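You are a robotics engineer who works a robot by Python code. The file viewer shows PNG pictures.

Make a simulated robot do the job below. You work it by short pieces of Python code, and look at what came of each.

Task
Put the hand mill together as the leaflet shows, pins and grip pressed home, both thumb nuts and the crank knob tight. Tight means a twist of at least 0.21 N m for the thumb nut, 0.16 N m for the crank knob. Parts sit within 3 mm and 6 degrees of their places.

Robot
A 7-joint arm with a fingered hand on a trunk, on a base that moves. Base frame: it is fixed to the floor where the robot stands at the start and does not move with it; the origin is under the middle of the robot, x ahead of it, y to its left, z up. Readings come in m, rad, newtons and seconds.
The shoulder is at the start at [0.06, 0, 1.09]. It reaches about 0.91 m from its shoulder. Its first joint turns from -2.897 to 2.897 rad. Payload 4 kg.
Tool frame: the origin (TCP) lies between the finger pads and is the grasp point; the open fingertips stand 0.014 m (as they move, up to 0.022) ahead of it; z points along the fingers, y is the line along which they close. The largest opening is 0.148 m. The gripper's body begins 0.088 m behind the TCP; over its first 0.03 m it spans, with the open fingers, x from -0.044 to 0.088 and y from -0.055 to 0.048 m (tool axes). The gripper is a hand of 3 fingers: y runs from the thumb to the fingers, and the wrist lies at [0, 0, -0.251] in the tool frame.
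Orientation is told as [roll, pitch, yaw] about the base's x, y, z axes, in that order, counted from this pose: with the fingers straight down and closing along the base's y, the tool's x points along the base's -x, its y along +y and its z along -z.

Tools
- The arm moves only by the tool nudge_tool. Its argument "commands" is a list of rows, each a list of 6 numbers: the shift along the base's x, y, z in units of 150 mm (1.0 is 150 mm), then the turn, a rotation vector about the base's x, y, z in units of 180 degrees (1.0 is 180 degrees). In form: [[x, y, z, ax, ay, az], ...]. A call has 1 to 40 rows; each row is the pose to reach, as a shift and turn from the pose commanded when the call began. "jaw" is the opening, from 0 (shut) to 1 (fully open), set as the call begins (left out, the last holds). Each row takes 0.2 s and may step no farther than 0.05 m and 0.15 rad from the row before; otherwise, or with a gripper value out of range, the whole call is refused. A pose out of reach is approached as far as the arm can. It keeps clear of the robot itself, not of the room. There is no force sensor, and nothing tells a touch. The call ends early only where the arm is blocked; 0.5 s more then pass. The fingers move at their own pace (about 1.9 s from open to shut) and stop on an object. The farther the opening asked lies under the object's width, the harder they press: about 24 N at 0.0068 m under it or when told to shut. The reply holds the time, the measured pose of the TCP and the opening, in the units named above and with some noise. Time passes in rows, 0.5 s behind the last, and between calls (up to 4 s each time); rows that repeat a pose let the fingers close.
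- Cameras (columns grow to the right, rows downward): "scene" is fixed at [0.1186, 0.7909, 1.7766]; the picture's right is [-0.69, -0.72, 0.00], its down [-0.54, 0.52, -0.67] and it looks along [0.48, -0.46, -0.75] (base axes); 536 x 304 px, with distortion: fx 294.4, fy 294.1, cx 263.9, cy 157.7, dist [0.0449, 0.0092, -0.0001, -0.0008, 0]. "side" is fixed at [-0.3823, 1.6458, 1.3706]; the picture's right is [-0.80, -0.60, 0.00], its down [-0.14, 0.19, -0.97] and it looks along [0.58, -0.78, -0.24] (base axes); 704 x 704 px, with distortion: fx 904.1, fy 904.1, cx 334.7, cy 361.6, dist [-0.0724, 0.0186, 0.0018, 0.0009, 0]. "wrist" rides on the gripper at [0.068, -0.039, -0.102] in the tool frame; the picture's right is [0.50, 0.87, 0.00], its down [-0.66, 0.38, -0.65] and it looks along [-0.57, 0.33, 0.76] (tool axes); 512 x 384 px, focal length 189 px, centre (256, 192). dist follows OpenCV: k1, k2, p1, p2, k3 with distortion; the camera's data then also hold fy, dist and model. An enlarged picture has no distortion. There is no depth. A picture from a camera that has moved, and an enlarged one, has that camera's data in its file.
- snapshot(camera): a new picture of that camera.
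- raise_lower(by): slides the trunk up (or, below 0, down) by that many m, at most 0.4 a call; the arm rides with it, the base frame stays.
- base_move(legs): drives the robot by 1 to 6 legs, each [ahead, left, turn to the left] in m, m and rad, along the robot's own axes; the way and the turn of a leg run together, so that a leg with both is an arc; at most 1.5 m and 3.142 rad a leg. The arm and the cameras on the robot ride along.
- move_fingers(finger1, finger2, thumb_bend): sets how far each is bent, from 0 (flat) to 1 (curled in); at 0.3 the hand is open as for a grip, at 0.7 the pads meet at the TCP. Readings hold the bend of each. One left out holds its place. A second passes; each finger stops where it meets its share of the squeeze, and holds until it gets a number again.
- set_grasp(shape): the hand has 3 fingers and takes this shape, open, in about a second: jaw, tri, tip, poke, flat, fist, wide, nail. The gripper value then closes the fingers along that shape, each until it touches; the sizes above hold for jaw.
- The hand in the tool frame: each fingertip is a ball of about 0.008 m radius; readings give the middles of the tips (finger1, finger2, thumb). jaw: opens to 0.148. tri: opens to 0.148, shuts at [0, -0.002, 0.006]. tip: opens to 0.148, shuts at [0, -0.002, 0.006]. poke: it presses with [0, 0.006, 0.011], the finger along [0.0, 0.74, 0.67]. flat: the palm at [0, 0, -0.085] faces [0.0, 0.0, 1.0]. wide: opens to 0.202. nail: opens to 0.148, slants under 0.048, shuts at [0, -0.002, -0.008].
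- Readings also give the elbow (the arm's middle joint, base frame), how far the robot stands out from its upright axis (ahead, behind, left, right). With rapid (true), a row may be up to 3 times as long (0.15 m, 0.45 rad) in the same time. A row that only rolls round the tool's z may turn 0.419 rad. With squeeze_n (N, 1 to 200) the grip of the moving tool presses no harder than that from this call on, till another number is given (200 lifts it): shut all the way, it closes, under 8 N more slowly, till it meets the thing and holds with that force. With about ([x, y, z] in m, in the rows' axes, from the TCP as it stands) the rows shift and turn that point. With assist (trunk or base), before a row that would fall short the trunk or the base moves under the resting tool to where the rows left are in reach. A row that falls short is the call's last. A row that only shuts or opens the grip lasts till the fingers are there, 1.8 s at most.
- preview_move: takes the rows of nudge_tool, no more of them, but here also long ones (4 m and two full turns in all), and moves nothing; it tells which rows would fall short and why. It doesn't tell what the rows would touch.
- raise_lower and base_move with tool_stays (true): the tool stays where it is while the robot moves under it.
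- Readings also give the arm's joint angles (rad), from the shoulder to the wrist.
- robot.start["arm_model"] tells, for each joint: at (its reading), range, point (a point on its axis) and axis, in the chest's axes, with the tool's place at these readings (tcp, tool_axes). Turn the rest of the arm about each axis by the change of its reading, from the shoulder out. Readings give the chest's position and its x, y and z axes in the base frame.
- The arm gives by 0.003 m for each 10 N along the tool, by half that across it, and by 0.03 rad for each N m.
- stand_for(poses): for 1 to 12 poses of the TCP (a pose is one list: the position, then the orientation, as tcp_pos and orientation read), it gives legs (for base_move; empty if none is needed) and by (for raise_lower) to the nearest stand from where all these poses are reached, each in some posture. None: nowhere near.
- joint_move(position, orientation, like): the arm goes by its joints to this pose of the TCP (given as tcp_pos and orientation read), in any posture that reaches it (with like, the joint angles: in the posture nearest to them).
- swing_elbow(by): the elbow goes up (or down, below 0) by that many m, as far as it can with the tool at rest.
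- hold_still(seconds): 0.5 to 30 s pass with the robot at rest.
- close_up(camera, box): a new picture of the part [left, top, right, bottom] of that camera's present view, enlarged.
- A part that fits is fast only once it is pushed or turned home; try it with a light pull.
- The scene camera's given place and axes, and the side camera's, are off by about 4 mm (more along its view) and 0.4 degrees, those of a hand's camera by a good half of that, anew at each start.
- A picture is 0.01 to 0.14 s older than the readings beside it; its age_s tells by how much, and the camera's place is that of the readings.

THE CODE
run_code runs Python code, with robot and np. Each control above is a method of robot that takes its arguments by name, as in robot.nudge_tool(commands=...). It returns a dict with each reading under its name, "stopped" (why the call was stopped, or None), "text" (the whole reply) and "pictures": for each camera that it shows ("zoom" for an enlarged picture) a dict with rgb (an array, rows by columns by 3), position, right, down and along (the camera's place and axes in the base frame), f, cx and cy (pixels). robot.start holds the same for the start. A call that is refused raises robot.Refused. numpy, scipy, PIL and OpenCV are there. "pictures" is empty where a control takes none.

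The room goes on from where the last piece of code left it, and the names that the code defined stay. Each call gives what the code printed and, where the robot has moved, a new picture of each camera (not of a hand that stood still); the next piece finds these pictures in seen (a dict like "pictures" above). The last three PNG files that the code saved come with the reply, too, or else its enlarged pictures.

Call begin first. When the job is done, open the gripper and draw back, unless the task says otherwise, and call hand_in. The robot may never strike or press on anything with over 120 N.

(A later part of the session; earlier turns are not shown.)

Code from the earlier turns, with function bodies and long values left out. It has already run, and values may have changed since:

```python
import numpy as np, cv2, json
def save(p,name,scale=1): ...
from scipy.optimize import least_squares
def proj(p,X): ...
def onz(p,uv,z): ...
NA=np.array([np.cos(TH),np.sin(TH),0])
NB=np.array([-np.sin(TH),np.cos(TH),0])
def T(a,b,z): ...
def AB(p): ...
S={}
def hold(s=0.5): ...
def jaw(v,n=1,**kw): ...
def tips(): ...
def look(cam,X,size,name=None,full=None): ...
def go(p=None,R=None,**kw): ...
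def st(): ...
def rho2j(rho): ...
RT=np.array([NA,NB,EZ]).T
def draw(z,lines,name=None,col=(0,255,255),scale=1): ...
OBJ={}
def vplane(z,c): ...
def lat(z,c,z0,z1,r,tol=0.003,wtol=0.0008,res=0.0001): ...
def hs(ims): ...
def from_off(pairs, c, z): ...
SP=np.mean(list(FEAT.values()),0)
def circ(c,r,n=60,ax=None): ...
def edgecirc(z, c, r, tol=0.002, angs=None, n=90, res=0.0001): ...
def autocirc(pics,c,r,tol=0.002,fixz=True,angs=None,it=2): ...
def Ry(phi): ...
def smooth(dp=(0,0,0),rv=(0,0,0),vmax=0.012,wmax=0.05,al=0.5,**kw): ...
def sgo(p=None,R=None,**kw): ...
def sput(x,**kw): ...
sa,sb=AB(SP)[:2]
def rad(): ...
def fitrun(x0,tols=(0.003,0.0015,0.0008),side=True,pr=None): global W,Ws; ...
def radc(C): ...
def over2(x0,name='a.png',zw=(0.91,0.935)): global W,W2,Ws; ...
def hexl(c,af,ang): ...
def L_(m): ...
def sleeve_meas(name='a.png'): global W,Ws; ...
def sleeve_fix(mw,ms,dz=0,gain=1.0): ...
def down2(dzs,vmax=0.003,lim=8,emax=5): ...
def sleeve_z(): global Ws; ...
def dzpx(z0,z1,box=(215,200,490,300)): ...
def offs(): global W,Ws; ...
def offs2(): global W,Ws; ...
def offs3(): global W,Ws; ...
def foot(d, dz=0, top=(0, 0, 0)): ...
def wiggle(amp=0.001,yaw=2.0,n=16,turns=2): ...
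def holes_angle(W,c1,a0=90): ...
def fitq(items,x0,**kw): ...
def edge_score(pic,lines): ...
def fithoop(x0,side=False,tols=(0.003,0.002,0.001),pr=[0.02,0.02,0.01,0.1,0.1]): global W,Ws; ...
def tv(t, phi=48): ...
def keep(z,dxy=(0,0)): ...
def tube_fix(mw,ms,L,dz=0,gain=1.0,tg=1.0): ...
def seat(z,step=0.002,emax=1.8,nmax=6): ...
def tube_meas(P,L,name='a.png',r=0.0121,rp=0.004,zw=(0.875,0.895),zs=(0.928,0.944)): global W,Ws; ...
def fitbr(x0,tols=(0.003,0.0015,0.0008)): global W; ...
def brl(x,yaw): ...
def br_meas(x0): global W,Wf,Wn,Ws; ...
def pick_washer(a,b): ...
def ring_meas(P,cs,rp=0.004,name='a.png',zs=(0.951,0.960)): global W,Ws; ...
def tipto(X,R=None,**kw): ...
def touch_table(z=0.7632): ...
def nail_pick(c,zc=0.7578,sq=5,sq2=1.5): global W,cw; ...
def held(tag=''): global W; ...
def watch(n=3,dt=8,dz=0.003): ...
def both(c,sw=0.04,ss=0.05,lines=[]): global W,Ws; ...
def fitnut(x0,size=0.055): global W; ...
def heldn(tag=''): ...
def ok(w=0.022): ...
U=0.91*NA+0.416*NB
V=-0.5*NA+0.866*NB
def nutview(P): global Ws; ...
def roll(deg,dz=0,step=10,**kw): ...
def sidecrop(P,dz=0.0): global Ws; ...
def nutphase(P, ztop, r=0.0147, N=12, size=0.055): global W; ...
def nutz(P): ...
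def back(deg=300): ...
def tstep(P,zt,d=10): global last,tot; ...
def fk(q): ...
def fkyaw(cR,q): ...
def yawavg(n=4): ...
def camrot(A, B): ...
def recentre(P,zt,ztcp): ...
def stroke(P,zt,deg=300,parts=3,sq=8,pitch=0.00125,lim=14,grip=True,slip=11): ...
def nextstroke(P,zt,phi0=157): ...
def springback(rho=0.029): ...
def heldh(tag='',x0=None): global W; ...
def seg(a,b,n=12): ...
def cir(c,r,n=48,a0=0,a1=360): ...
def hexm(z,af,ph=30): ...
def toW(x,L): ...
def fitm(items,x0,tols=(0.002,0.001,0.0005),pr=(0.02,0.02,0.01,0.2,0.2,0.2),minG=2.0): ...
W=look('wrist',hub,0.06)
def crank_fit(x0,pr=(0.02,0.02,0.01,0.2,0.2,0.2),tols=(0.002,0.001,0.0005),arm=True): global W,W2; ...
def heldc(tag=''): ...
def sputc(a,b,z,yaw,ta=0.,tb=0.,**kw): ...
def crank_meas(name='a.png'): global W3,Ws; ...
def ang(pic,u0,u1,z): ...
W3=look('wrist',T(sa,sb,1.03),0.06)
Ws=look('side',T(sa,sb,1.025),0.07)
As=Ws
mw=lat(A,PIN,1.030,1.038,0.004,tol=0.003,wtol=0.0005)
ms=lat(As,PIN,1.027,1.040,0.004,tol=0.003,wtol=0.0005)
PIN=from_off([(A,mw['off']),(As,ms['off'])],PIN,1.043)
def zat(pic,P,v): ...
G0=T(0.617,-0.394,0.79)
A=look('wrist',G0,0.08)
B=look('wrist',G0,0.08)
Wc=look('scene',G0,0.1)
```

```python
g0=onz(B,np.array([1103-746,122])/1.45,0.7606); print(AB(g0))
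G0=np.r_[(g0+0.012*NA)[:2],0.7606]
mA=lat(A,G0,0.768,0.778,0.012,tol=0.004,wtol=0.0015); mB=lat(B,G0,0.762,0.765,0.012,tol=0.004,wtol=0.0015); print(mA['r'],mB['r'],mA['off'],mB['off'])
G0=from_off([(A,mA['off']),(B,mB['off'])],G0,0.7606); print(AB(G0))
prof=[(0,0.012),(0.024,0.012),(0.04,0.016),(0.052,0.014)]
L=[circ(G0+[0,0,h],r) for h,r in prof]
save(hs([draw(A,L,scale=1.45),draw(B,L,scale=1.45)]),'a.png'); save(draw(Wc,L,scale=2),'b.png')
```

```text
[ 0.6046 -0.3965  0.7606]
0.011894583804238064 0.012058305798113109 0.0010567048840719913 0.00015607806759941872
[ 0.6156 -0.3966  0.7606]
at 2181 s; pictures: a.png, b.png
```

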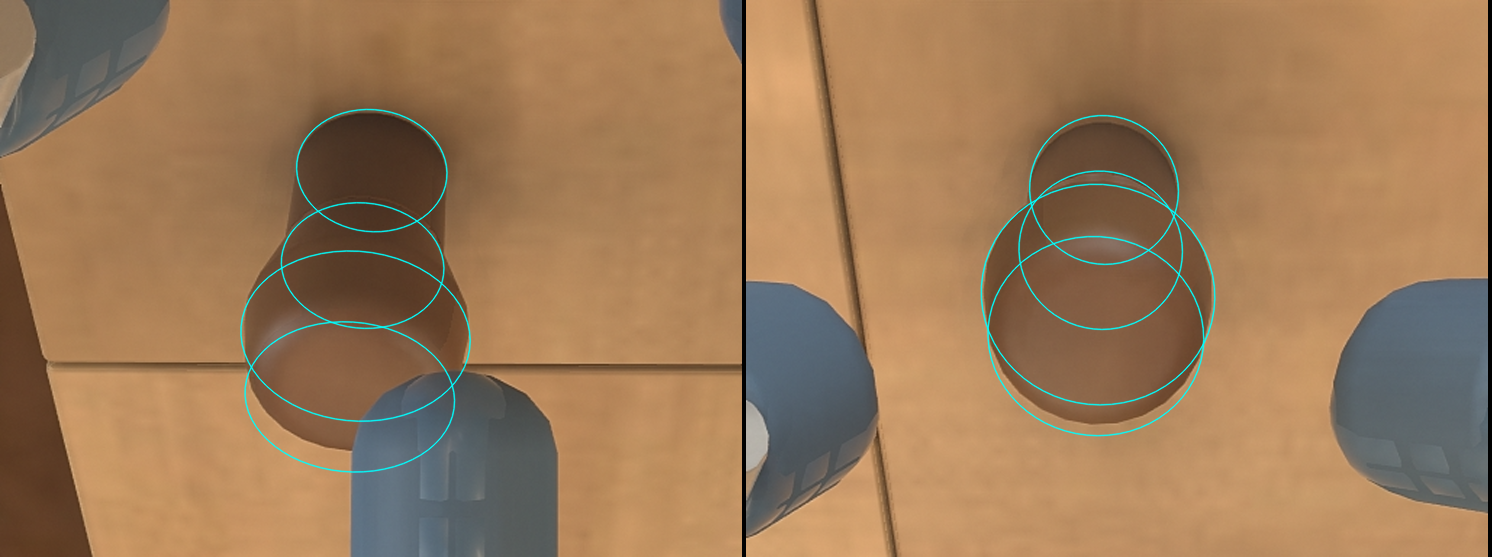

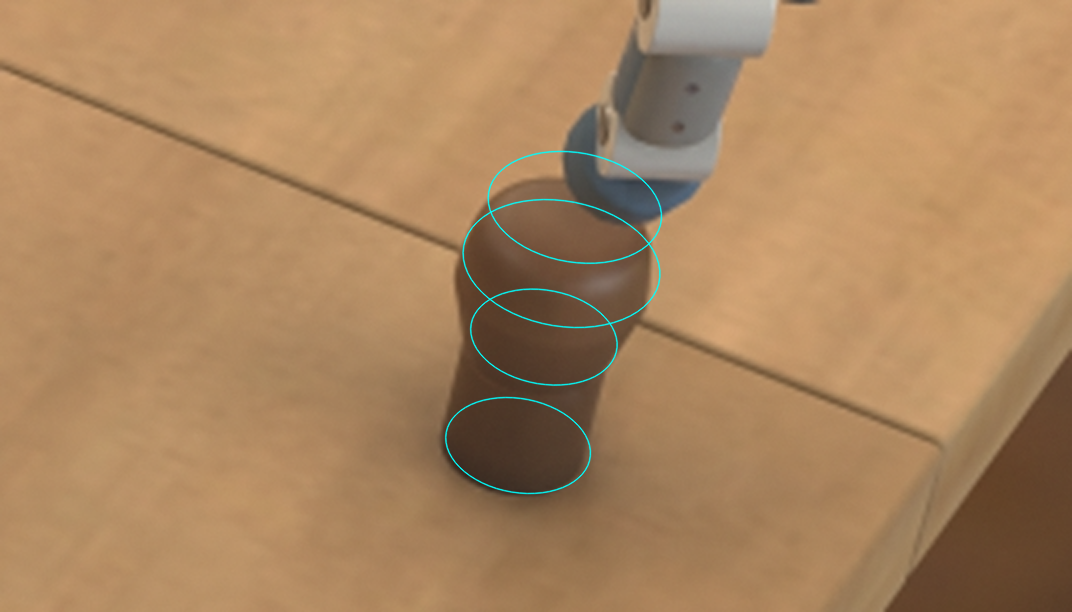

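```python
G0=T(0.6163,-0.3966,0.7606); jaw(rho2j(0.032)); sgo(G0+[0,0,0.068],Ry(60),vmax=0.01,al=0.3)
def gripfoot():
    global W
    W=look('wrist',G0+[0,0,0.015],0.06); c,r,q=autocirc([W],G0,0.012,tol=0.002,angs=[(110,250)]); m=lat(W,G0,0.764,0.770,0.012,tol=0.003,wtol=0.0008)
    c2=c+m['e']*(m['val']-c@m['e']); c2=c2+(r-0.012)*(-NA); d=c2-W['mp']; print(AB(c),round(r,4),round(q,2),'lat r',round(m['r'],4),'off',(AB(d)*1e3).round(1)); return c2,d
c,d=gripfoot(); smooth(np.r_[d[:2],-0.025],vmax=0.005,al=0); c,d=gripfoot(); assert np.linalg.norm(d[:2])<0.003
smooth(np.r_[d[:2],0.7805-S['mp'][2]],vmax=0.005,al=0); c,d=gripfoot(); st()
prof=[(0,0.012),(0.022,0.012),(0.037,0.0157),(0.049,0.013)]
W=look('wrist',G0+[0,0,0.03],0.08); save(draw(W,[circ(c+[0,0,h],r) for h,r in prof],scale=1.5),'a.png')
```

```text
[ 0.6162 -0.3971  0.7606] 0.012 1.0 lat r 0.012 off [ -0.1   0.4 -67.3]
[ 0.6161 -0.397   0.7606] 0.0121 1.0 lat r 0.012 off [  0.4  -0.5 -42.2]
[ 0.6165 -0.3965  0.7606] 0.0122 1.0 lat r 0.012 off [  0.1  -0.1 -19.7]
t 2186.9 ab [ 0.6162 -0.3963  0.7803] err [-0.4  0.7 -0.8] [ 1.  1. -0.] yaw -0.524 w 0.047 q [1.066, 1.066, 0.068, 1.491, -0.106, 0.59, -1.986]
at 2187 s; pictures: scene, wrist, side, a.png
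```

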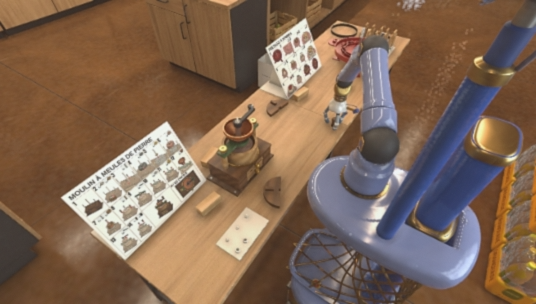

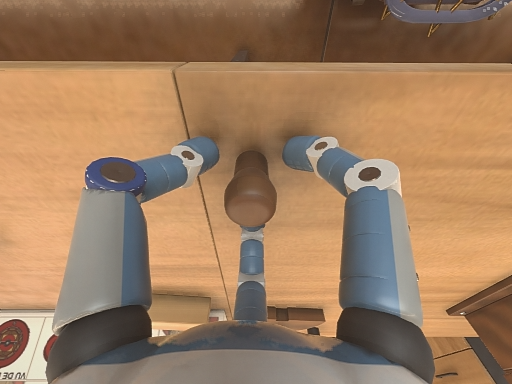

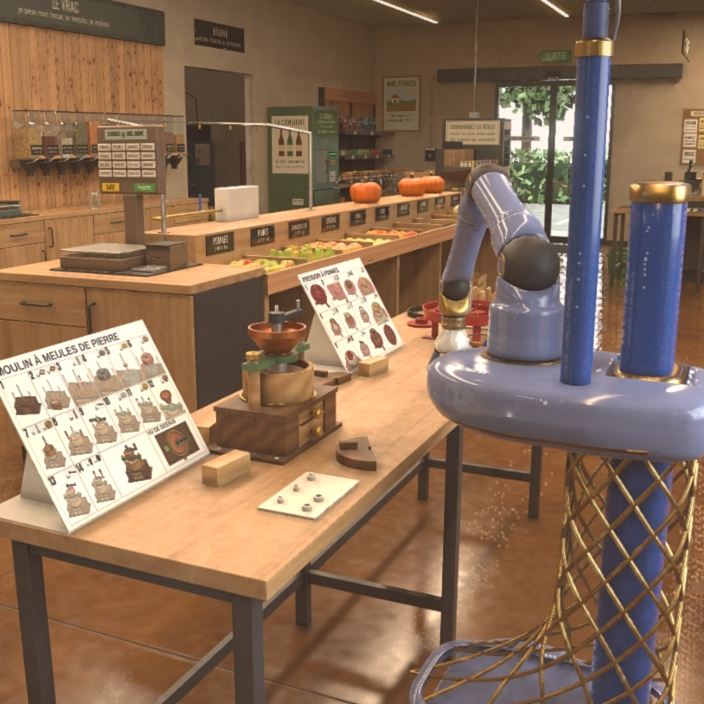

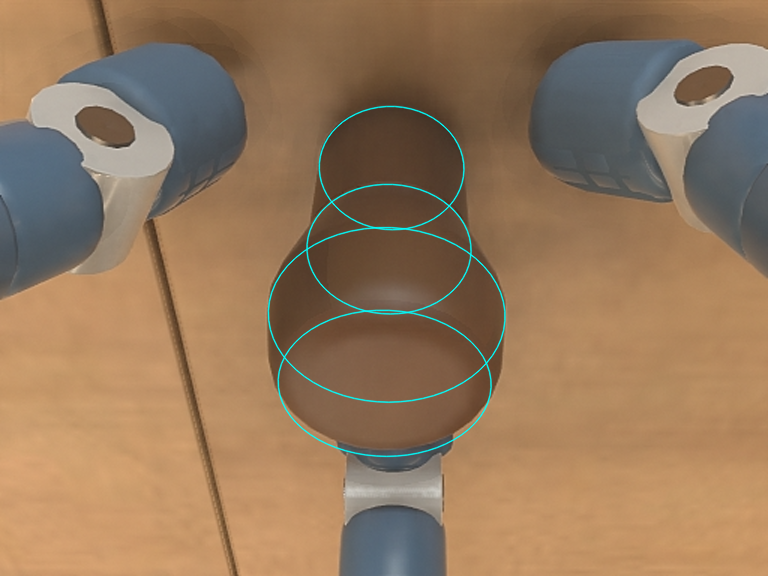

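```python
jaw(0,squeeze_n=8); hold(); print(tips().ravel(),S['grip_width'])
OBJ['p']=np.array([0,0,0.0197]); bx=[196,130,308,240]
def gview():
    global W
    c=S['mp']+S['mR']@OBJ['p']; W=look('wrist',c+[0,0,0.03],0.07); return draw(W,[circ(c+[0,0,h],r) for h,r in prof])
i0=gview(); smooth((0,0,0.012),vmax=0.004); i1=gview(); hold(5); i2=gview(); print(tips().ravel(),S['grip_width']); save(hs([i0,i1,i2]),'a.png')
```

```text
[ 0.0145  0.0084  0.0063 -0.0154  0.0077  0.0059 -0.0002 -0.0167  0.0054] 0.0189
[ 0.0139  0.0096  0.0057 -0.0147  0.009   0.0059 -0.0005 -0.0168  0.0042] 0.0188
at 2195 s; pictures: scene, wrist, side, a.png
```

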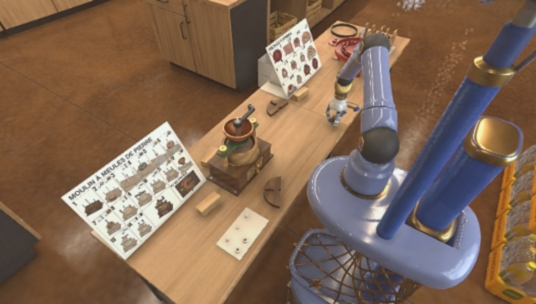

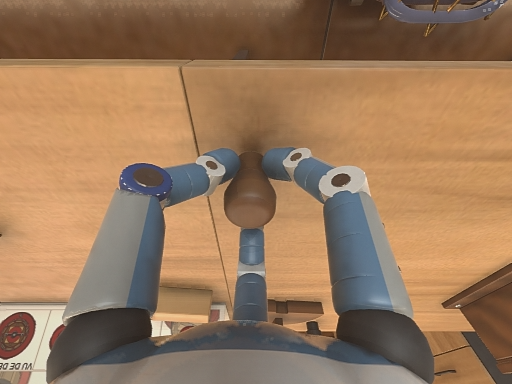

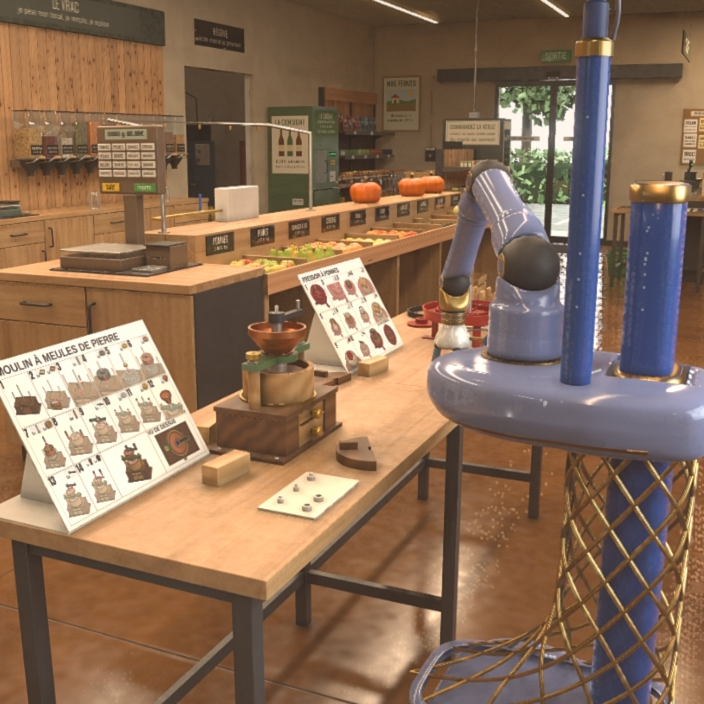

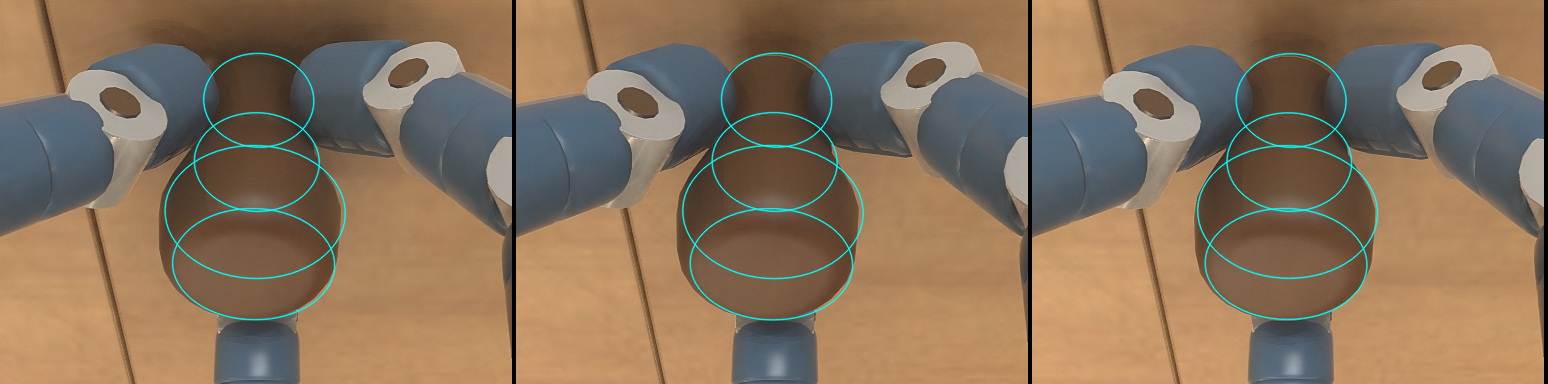

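```python
OBJ['R']=Ry(90).T@RT; OBJ['p']=np.array([0,0,0.0197])
smooth(0.03*NA+[0,0,0.04],vmax=0.01); ok(0.015)
sgo(T(0.74,-0.22,1.0),Ry(80),vmax=0.016); ok(0.015); sgo(T(0.82,-0.08,1.09),Ry(90),vmax=0.016); ok(0.015)
pa,pb,_=AB(PIN); sput([pa,pb,1.06,0,0,0],vmax=0.01); sput([pa,pb,1.047,0,0,0],vmax=0.004,al=0); ok(0.015); st()
both(PIN+[0,0,0.012],0.075,0.08)
```

```text
t 2211.2 ab [ 0.8484 -0.0153  1.0656] err [ 1.1 -0.6 -1.1] [ 3. -3. -2.] yaw -0.002 w 0.019 q [0.356, 0.55, 0.33, 1.48, -0.185, 1.14, -1.557]
at 2211 s; pictures: scene, wrist, side, a.png
```

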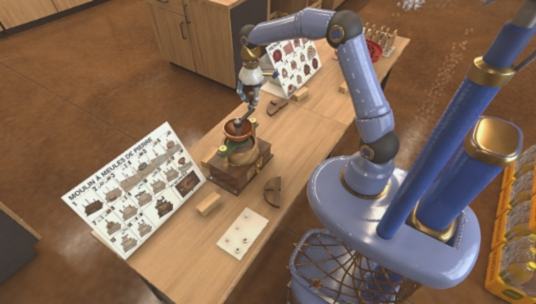

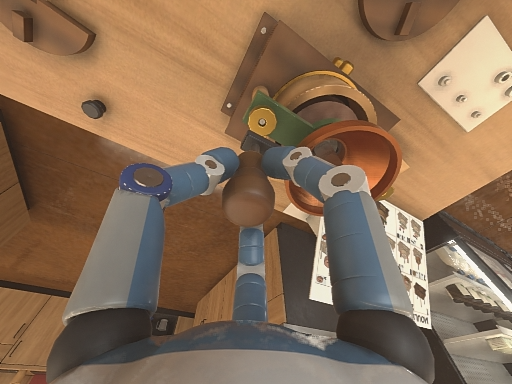

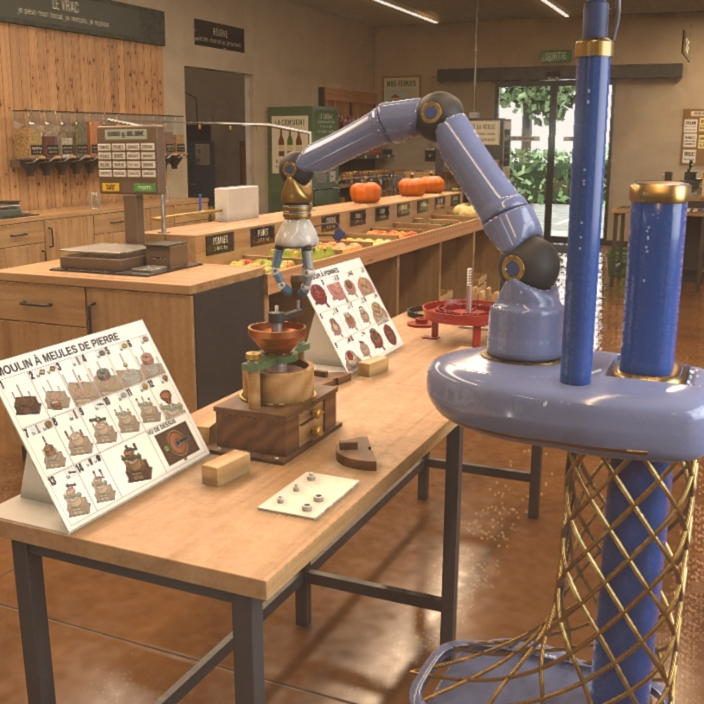

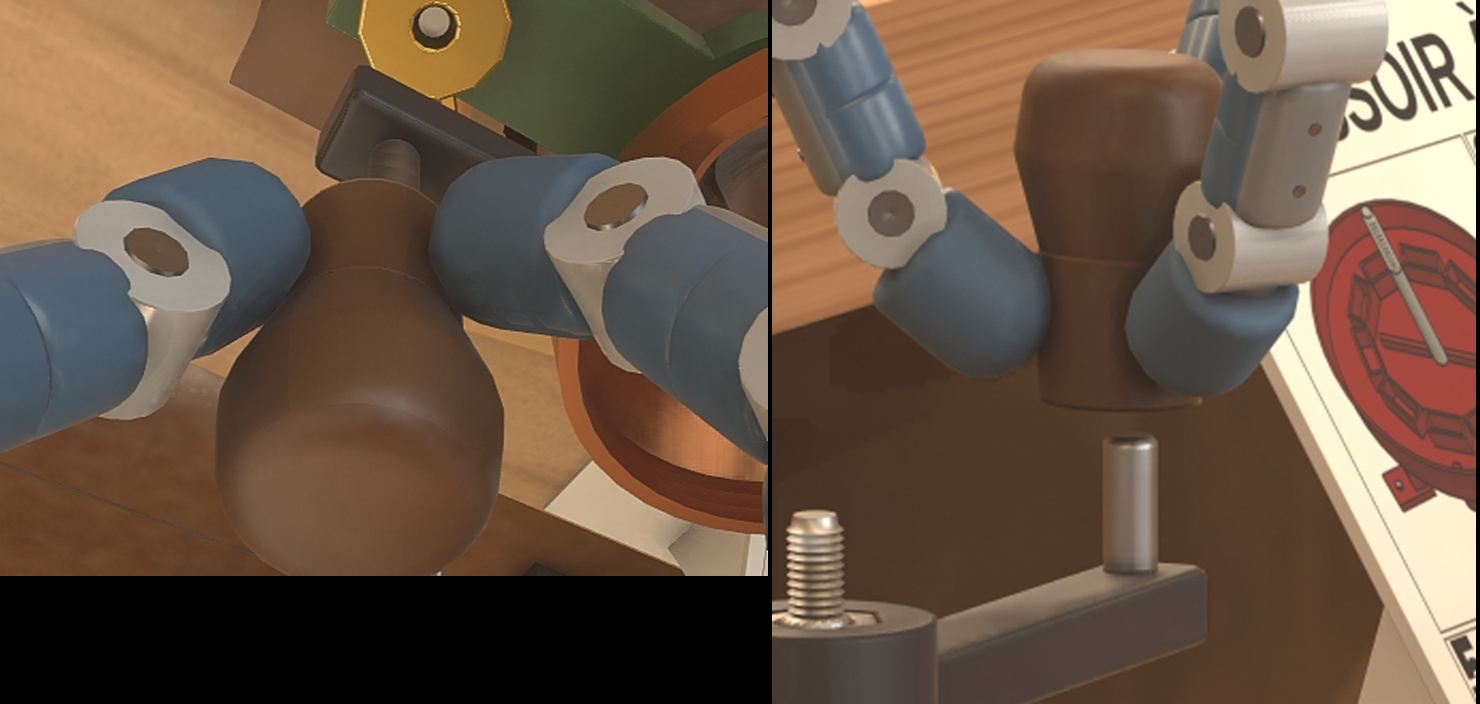

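```python
def grip_meas(name='a.png'):
    global W,Ws
    c=S['mp']+S['mR']@OBJ['p']; W=look('wrist',c,0.045); Ws=look('side',c,0.06)
    c1,r,q=autocirc([W],c,0.012,tol=0.002,angs=[(165,255)]); e=vplane(W,c)[0]
    pts=edgecirc(W,c1,r,0.0008,[(165,255)]); P=np.array([onz(W,u,c[2]) for u in pts]); s=least_squares(lambda x:(np.hypot(*(P[:,:2]-x).T)-0.0119)*1e3,c1[:2],loss='cauchy',f_scale=0.1,x_scale=1e-3); c1=np.r_[s.x,c[2]]
    pw=lat(W,PIN,1.025,1.029,0.004,tol=0.003,wtol=0.0004); ps=lat(Ws,PIN,1.026,min(1.038,c[2]-0.004),0.004,tol=0.002,wtol=0.0004); gs=lat(Ws,c,c[2]+0.0003,c[2]+0.002,0.012,tol=0.003,wtol=0.0005)
    ds=ps['val']-gs['val']+ (PIN-c)@(gs['e']-ps['e'])*0; dw=pw['val']-c1@pw['e']; ds=(ps['c']+ps['off']*ps['e']-gs['c']-gs['off']*gs['e'])@gs['e']
    d=np.r_[np.linalg.solve(np.array([gs['e'][:2],pw['e'][:2]]),[ds,dw]),0]
    print('need side',round(ds*1e3,2),'wrist',round(dw*1e3,2),'->',(AB(d)*1e3).round(2),'r',round(pw['r']*1e3,2),round(gs['r']*1e3,2),'z',S['mp'][2].round(4),S['err'].round(1))
    save(hs([draw(W,[circ(c1,0.0119)]+L_(pw),scale=1.5),draw(Ws,L_(ps)+L_(gs))]),name); return d
d=grip_meas(); smooth(d*0.9+[0,0,-0.002],vmax=0.002,al=0); d=grip_meas()
if np.linalg.norm(d)>0.0003 and np.linalg.norm(d)<0.002: smooth(d*0.7,vmax=0.002,al=0); d=grip_meas()
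```

```text
need side 1.14 wrist 1.17 -> [-0.47 -1.58  0.  ] r 4.39 11.75 z 1.0656 [ 1.1 -0.6 -1.1]
need side -0.02 wrist -4.62 -> [-2.09  4.13  0.  ] r 3.71 11.85 z 1.0646 [ 0.7 -0.2 -0.1]
at 2212 s; pictures: scene, wrist, side, a.png
```

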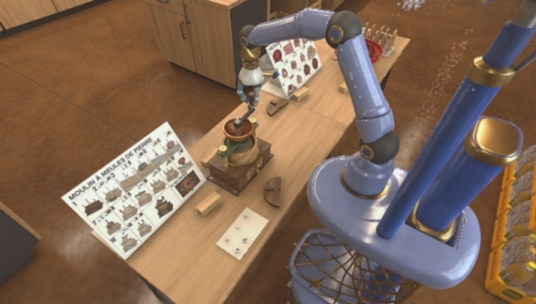

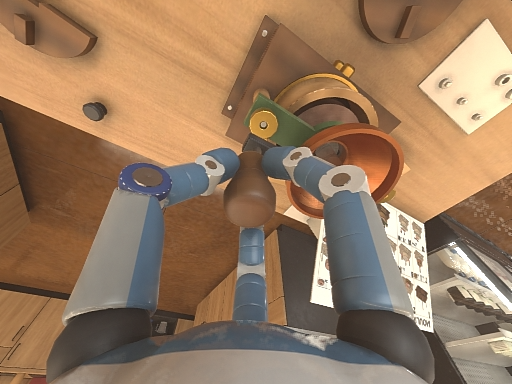

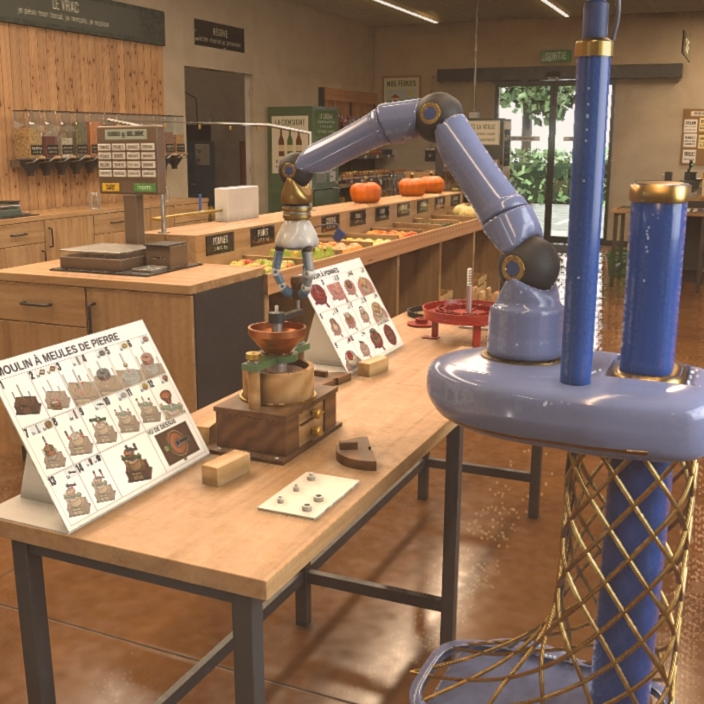

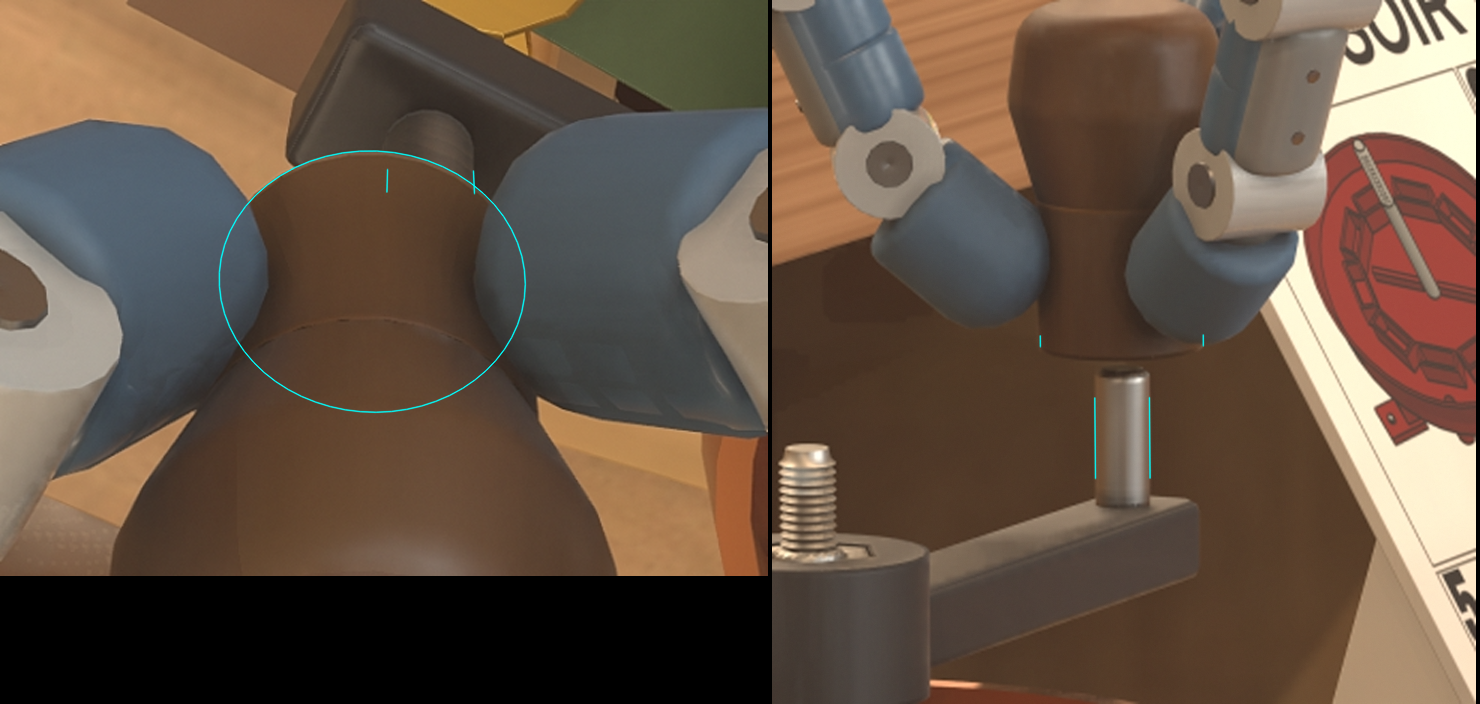

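```python
PIN=PIN+0.003*V
def arcfit(pic,c,r,angs,tols=(0.002,0.0008,0.0004)):
    c=np.array(c,float)
    for tol in tols:
        pts=edgecirc(pic,c,r,tol,angs); P=np.array([onz(pic,u,c[2]) for u in pts]); s=least_squares(lambda x:(np.hypot(*(P[:,:2]-x).T)-r)*1e3,c[:2],loss='cauchy',f_scale=0.1,x_scale=1e-3); c=np.r_[s.x,c[2]]
    return c,round((abs(s.fun)<0.15).mean(),2)
def grip_meas(name='a.png'):
    global W,Ws
    c=S['mp']+S['mR']@OBJ['p']; W=look('wrist',c-[0,0,0.008],0.045); Ws=look('side',c,0.06)
    c1,q1=arcfit(W,c,0.0119,[(165,255)]); pb_,q2=arcfit(W,np.r_[PIN[:2],1.0223],0.004,[(140,280)],(0.0015,0.0007,0.0004)); e=vplane(W,c)[0]
    ps=lat(Ws,PIN,1.026,min(1.038,c[2]-0.004),0.004,tol=0.003,wtol=0.0004); gs=lat(Ws,c,c[2]+0.0003,c[2]+0.002,0.012,tol=0.003,wtol=0.0005)
    dw=(pb_-0.0003*NB-c1)@e; ds=(ps['c']+ps['off']*ps['e']-gs['c']-gs['off']*gs['e'])@gs['e']
    d=np.r_[np.linalg.solve(np.array([gs['e'][:2],e[:2]]),[ds,dw]),0]
    print('need side',round(ds*1e3,2),'wrist',round(dw*1e3,2),'->',(AB(d)*1e3).round(2),'q',q1,q2,'r',round(gs['r']*1e3,2),'z',S['mp'][2].round(4),S['err'].round(1),AB(pb_))
    save(hs([draw(W,[circ(c1,0.0119),circ(pb_,0.004)],scale=1.5),draw(Ws,L_(ps)+L_(gs))]),name); return d
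smooth(d,vmax=0.002,al=0); d=grip_meas()
```

```text
need side -0.61 wrist 2.0 -> [ 1.45 -1.5   0.  ] q 0.96 0.94 r 11.82 z 1.0649 [-0.5  0.4  0.2] [ 0.8458 -0.0135  1.0223]
at 2213 s; pictures: scene, wrist, side, a.png
```

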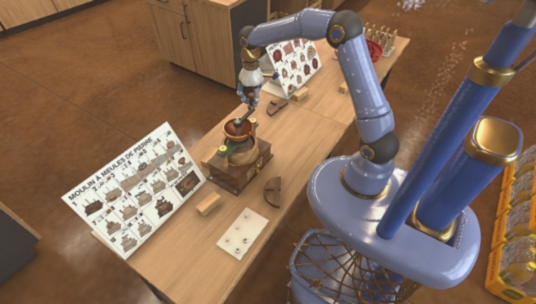

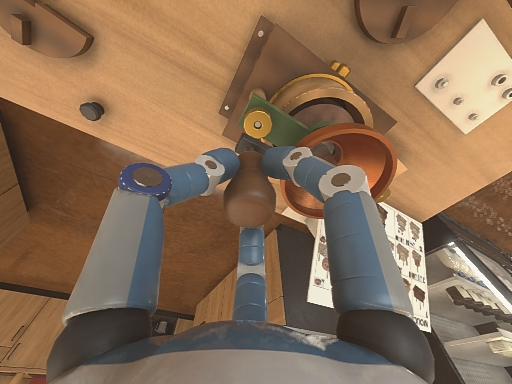

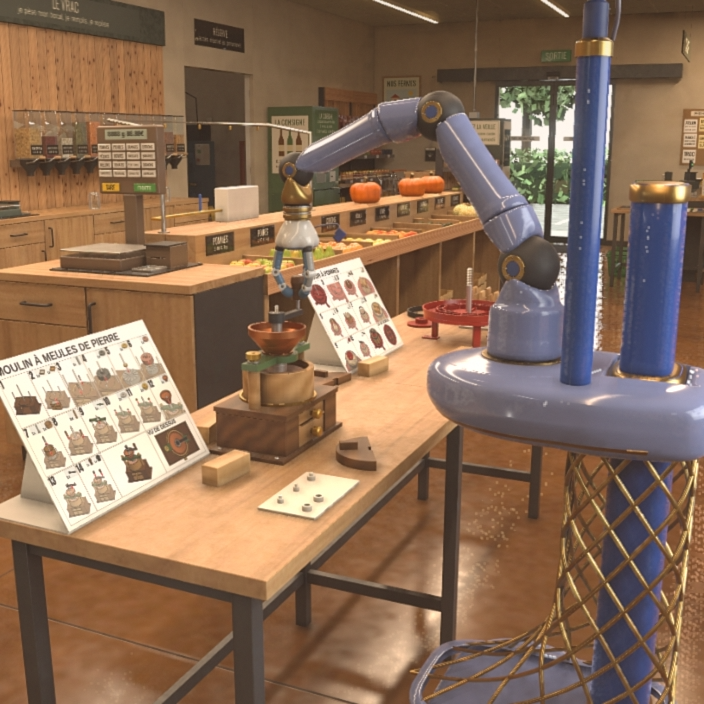

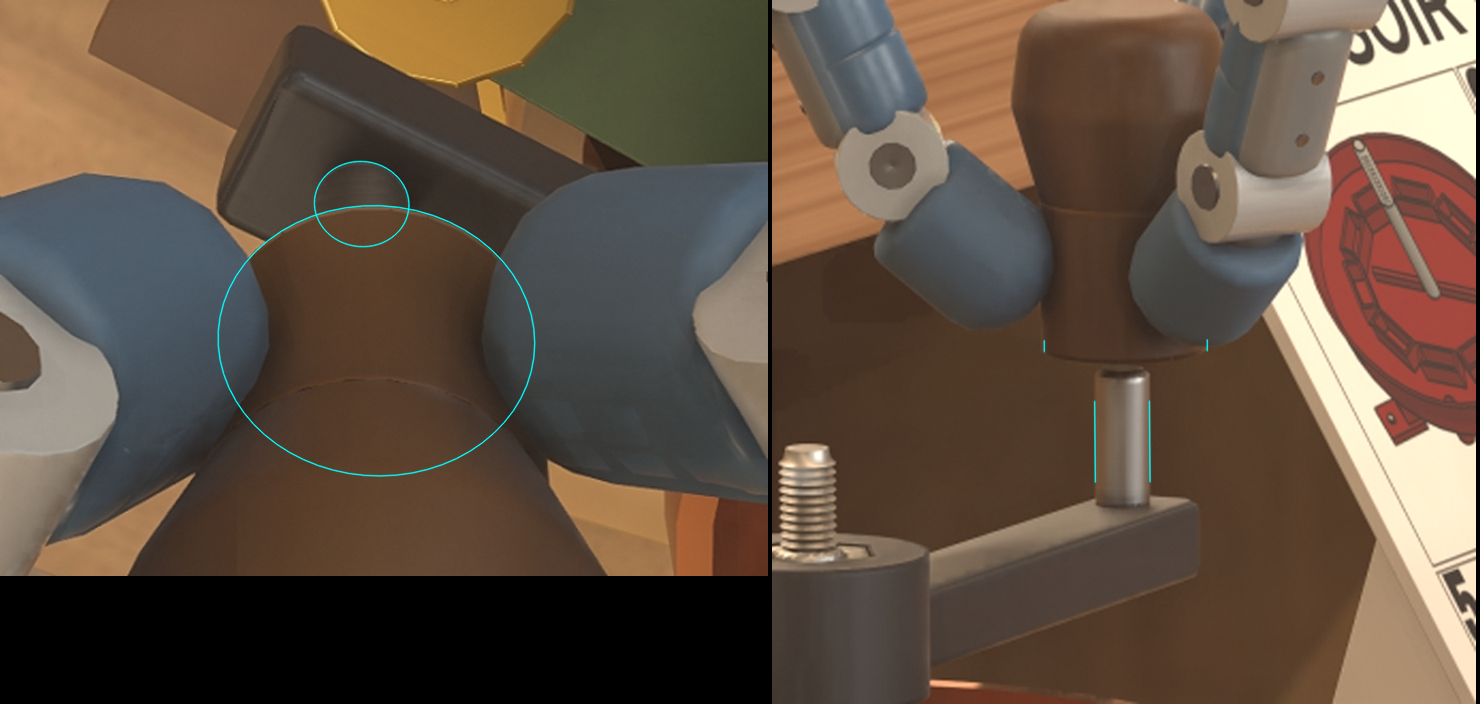

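```python
PIN=T(0.8456,-0.0133,1.043); smooth(d*0.7,vmax=0.002,al=0); d=grip_meas()
W0=dict(W); W0['rgb']=np.clip((np.asarray(W['rgb']).astype(np.float32)-25)*3,0,255).astype(np.uint8); save(draw(W0,[],scale=2),'b.png')
```

```text
need side -0.47 wrist -0.47 -> [0.2  0.63 0.  ] q 1.0 0.91 r 12.4 z 1.0648 [-0.1 -0.5  0.1] [ 0.8461 -0.0135  1.0223]
at 2215 s; pictures: scene, wrist, side, a.png, b.png
```

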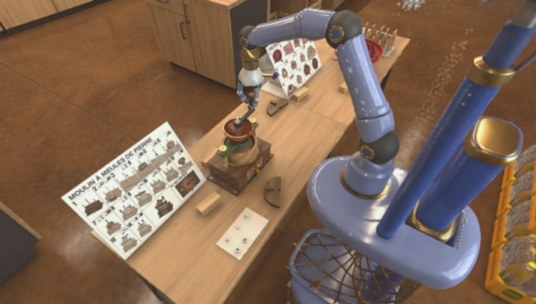

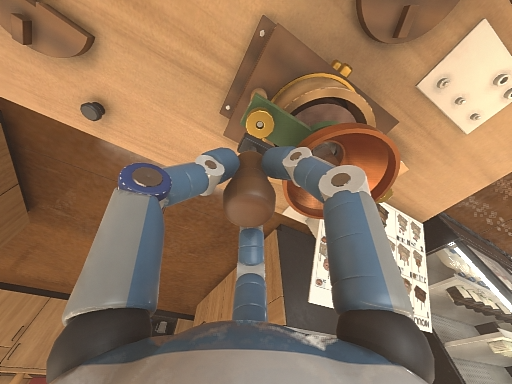

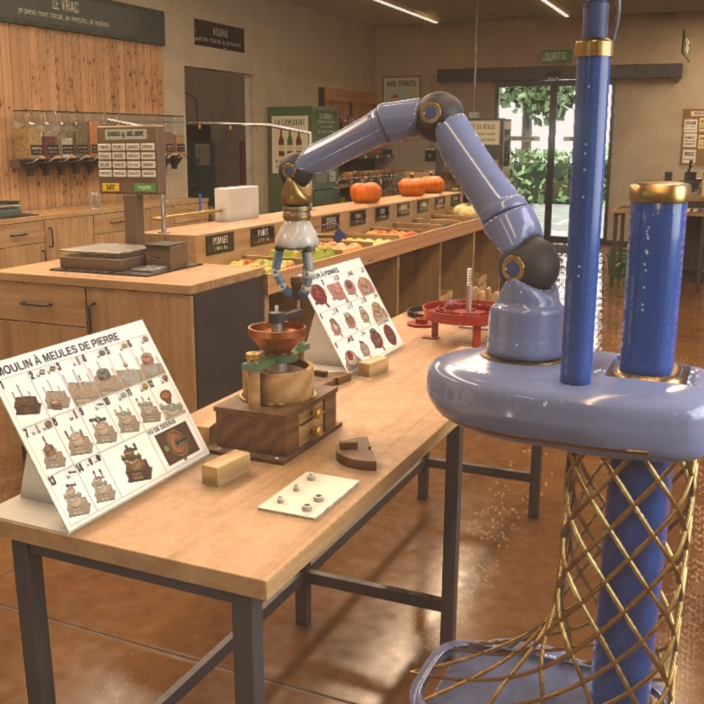

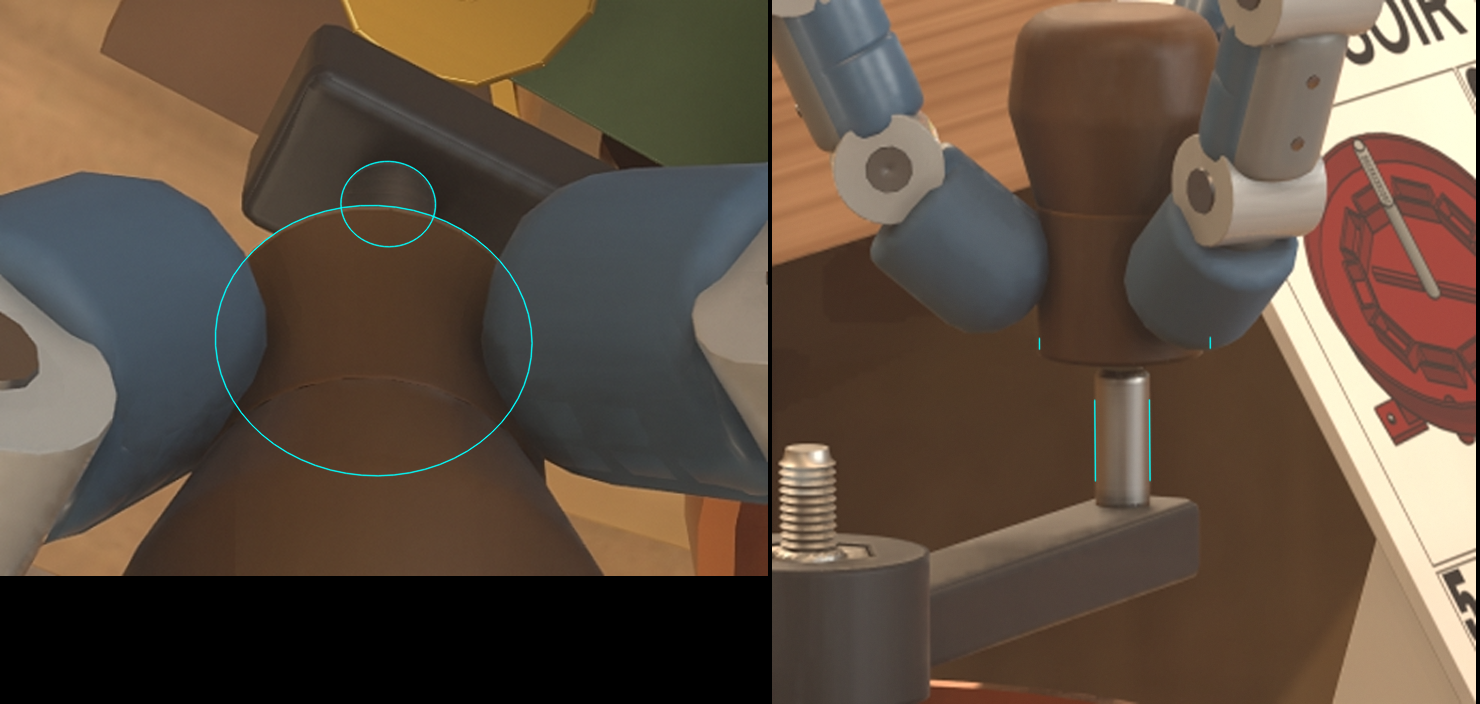

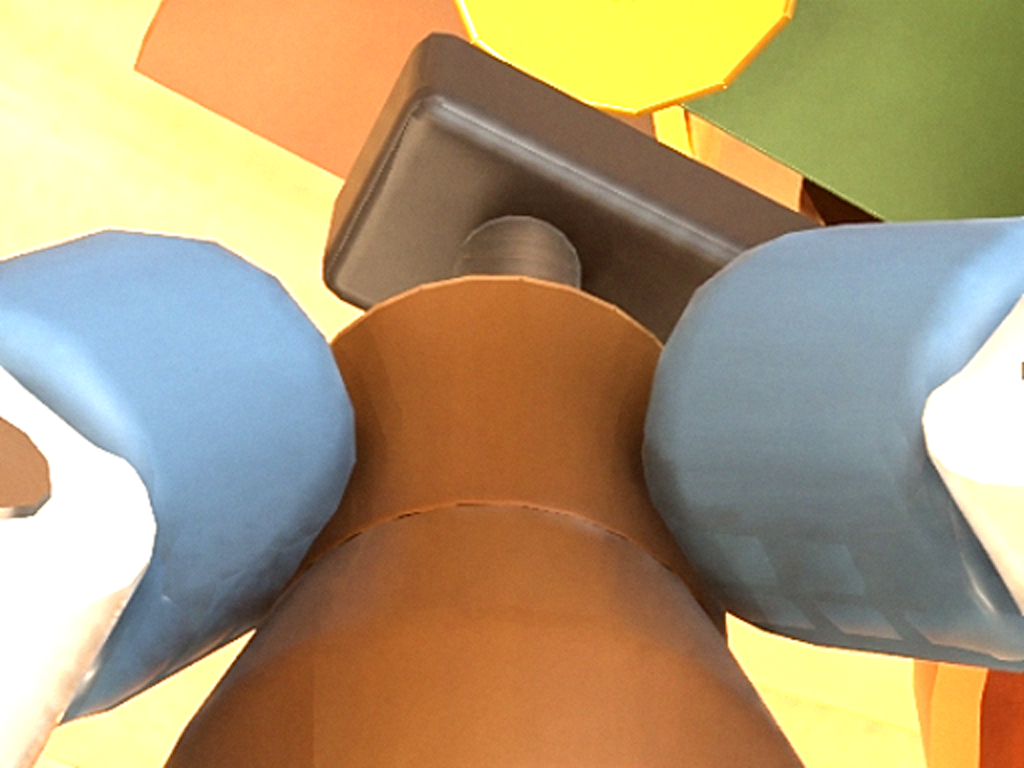

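```python
smooth(0.0003*V-0.0001*U,al=0); ims=[]
def pincrop():
    global Ws
    Ws=look('side',np.r_[PIN[:2],1.045],0.09); return cv2.resize(np.asarray(draw(Ws,[])),(500,500))
for k in range(8):
    smooth((0,0,-0.002),vmax=0.002,al=0); print('   z',S['mp'][2].round(4),'err',S['err'].round(1),S['erot'].round(0),S['grip_width']); ims.append(pincrop())
    if S['err'][2]>1.8: break
save(hs([ims[0],ims[len(ims)//2],ims[-1]]),'a.png')
```

```text
z 1.0626 err [-0.7  1.1 -0.1] [-1.  4. -1.] 0.0194
   z 1.0611 err [0.3 0.2 0.4] [-1.  4. -3.] 0.0182
   z 1.0589 err [-0.   0.2  0.2] [-1.  3. -2.] 0.0181
   z 1.0574 err [-0.4  0.1  0.7] [-2.  3. -3.] 0.0198
   z 1.0538 err [-0.3  0.1 -0.9] [-1.  6. -2.] 0.0202
   z 1.0516 err [-0.3 -0.3 -1.1] [-1.  4. -1.] 0.0202
   z 1.051 err [ 0.4 -0.5  0.3] [-1.  4. -2.] 0.0201
   z 1.0486 err [ 0.6 -0.1 -0.1] [-1.  4. -2.] 0.0201
at 2222 s; pictures: scene, wrist, side, a.png
```

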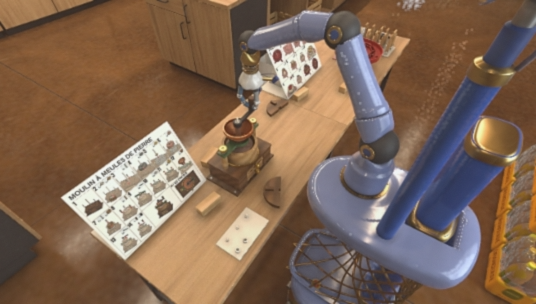

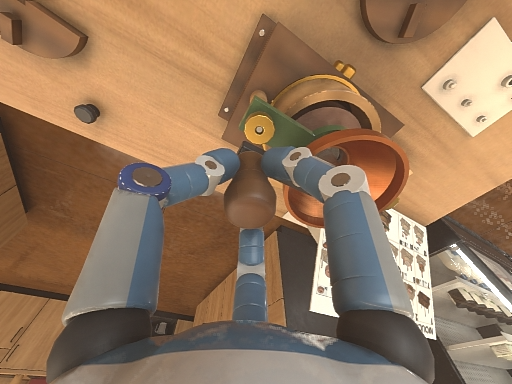

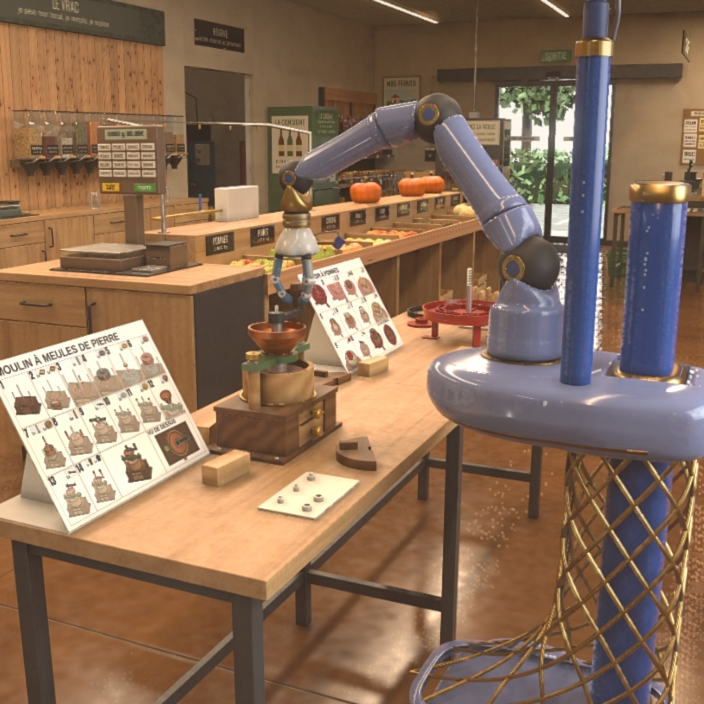

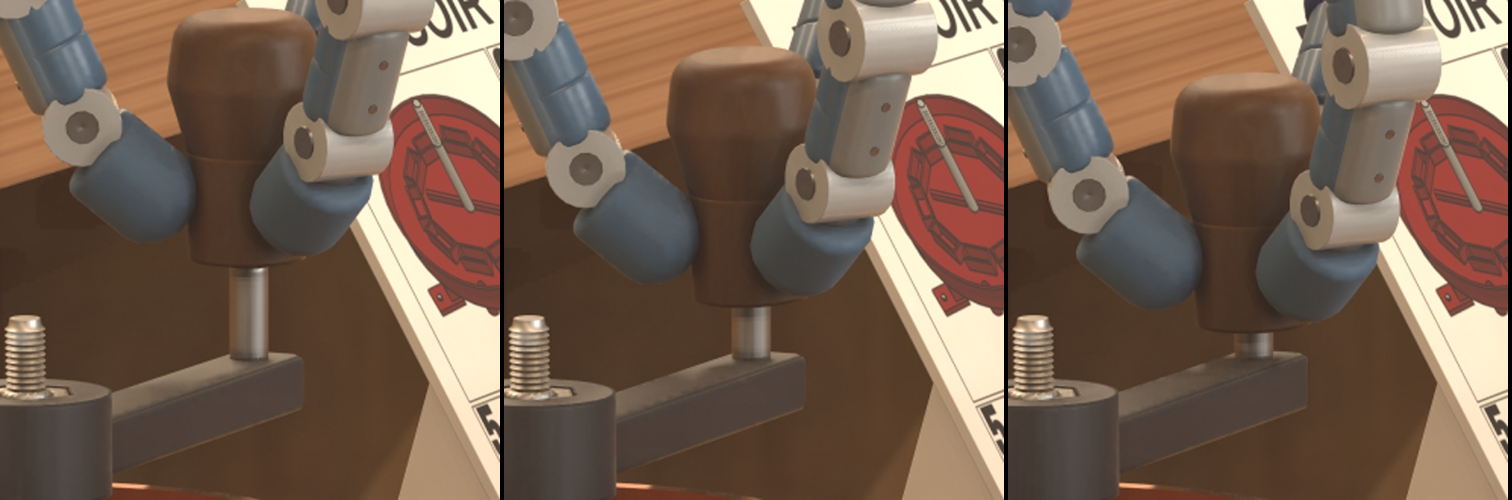

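```python
jaw(0,squeeze_n=200); ims=[]
for k in range(9):
    smooth((0,0,-0.0015),vmax=0.002,al=0); print('   z',S['mp'][2].round(4),'err',S['err'].round(1),S['erot'].round(0),S['grip_width'],tips()[:,2]); ims.append(pincrop())
    if S['err'][2]>4.5: break
save(hs([ims[1],ims[len(ims)//2],ims[-1]]),'a.png')
```

```text
z 1.0461 err [ 0.   0.2 -1.1] [-2.  4. -3.] 0.0195 [0.0051 0.0056 0.0052]
   z 1.0455 err [ 0.4 -0.2 -0.2] [-1.  3. -3.] 0.0194 [0.0051 0.0056 0.0052]
   z 1.0442 err [ 0.  -0.3  0. ] [-1.  4. -2.] 0.0192 [0.0051 0.0058 0.0052]
   z 1.0419 err [-0.3 -0.7 -0.8] [-0.  5. -2.] 0.0193 [0.0051 0.0064 0.0052]
   z 1.0417 err [ 0.  -0.5  0.5] [-0.  5. -2.] 0.0192 [0.0051 0.0064 0.0052]
   z 1.0401 err [ 0.8 -0.6  0.4] [ 1.  2. -1.] 0.0193 [0.0051 0.0064 0.0052]
   z 1.04 err [ 0.2 -1.   1.8] [ 1.  3. -2.] 0.0195 [0.0051 0.0047 0.0052]
   z 1.0396 err [-0.1 -1.2  2.9] [-0.  2. -2.] 0.0194 [0.0051 0.0047 0.0052]
   z 1.0383 err [ 1.2 -1.1  3.1] [-2.  1. -2.] 0.0197 [0.0051 0.0046 0.0052]
at 2232 s; pictures: scene, wrist, side, a.png
```

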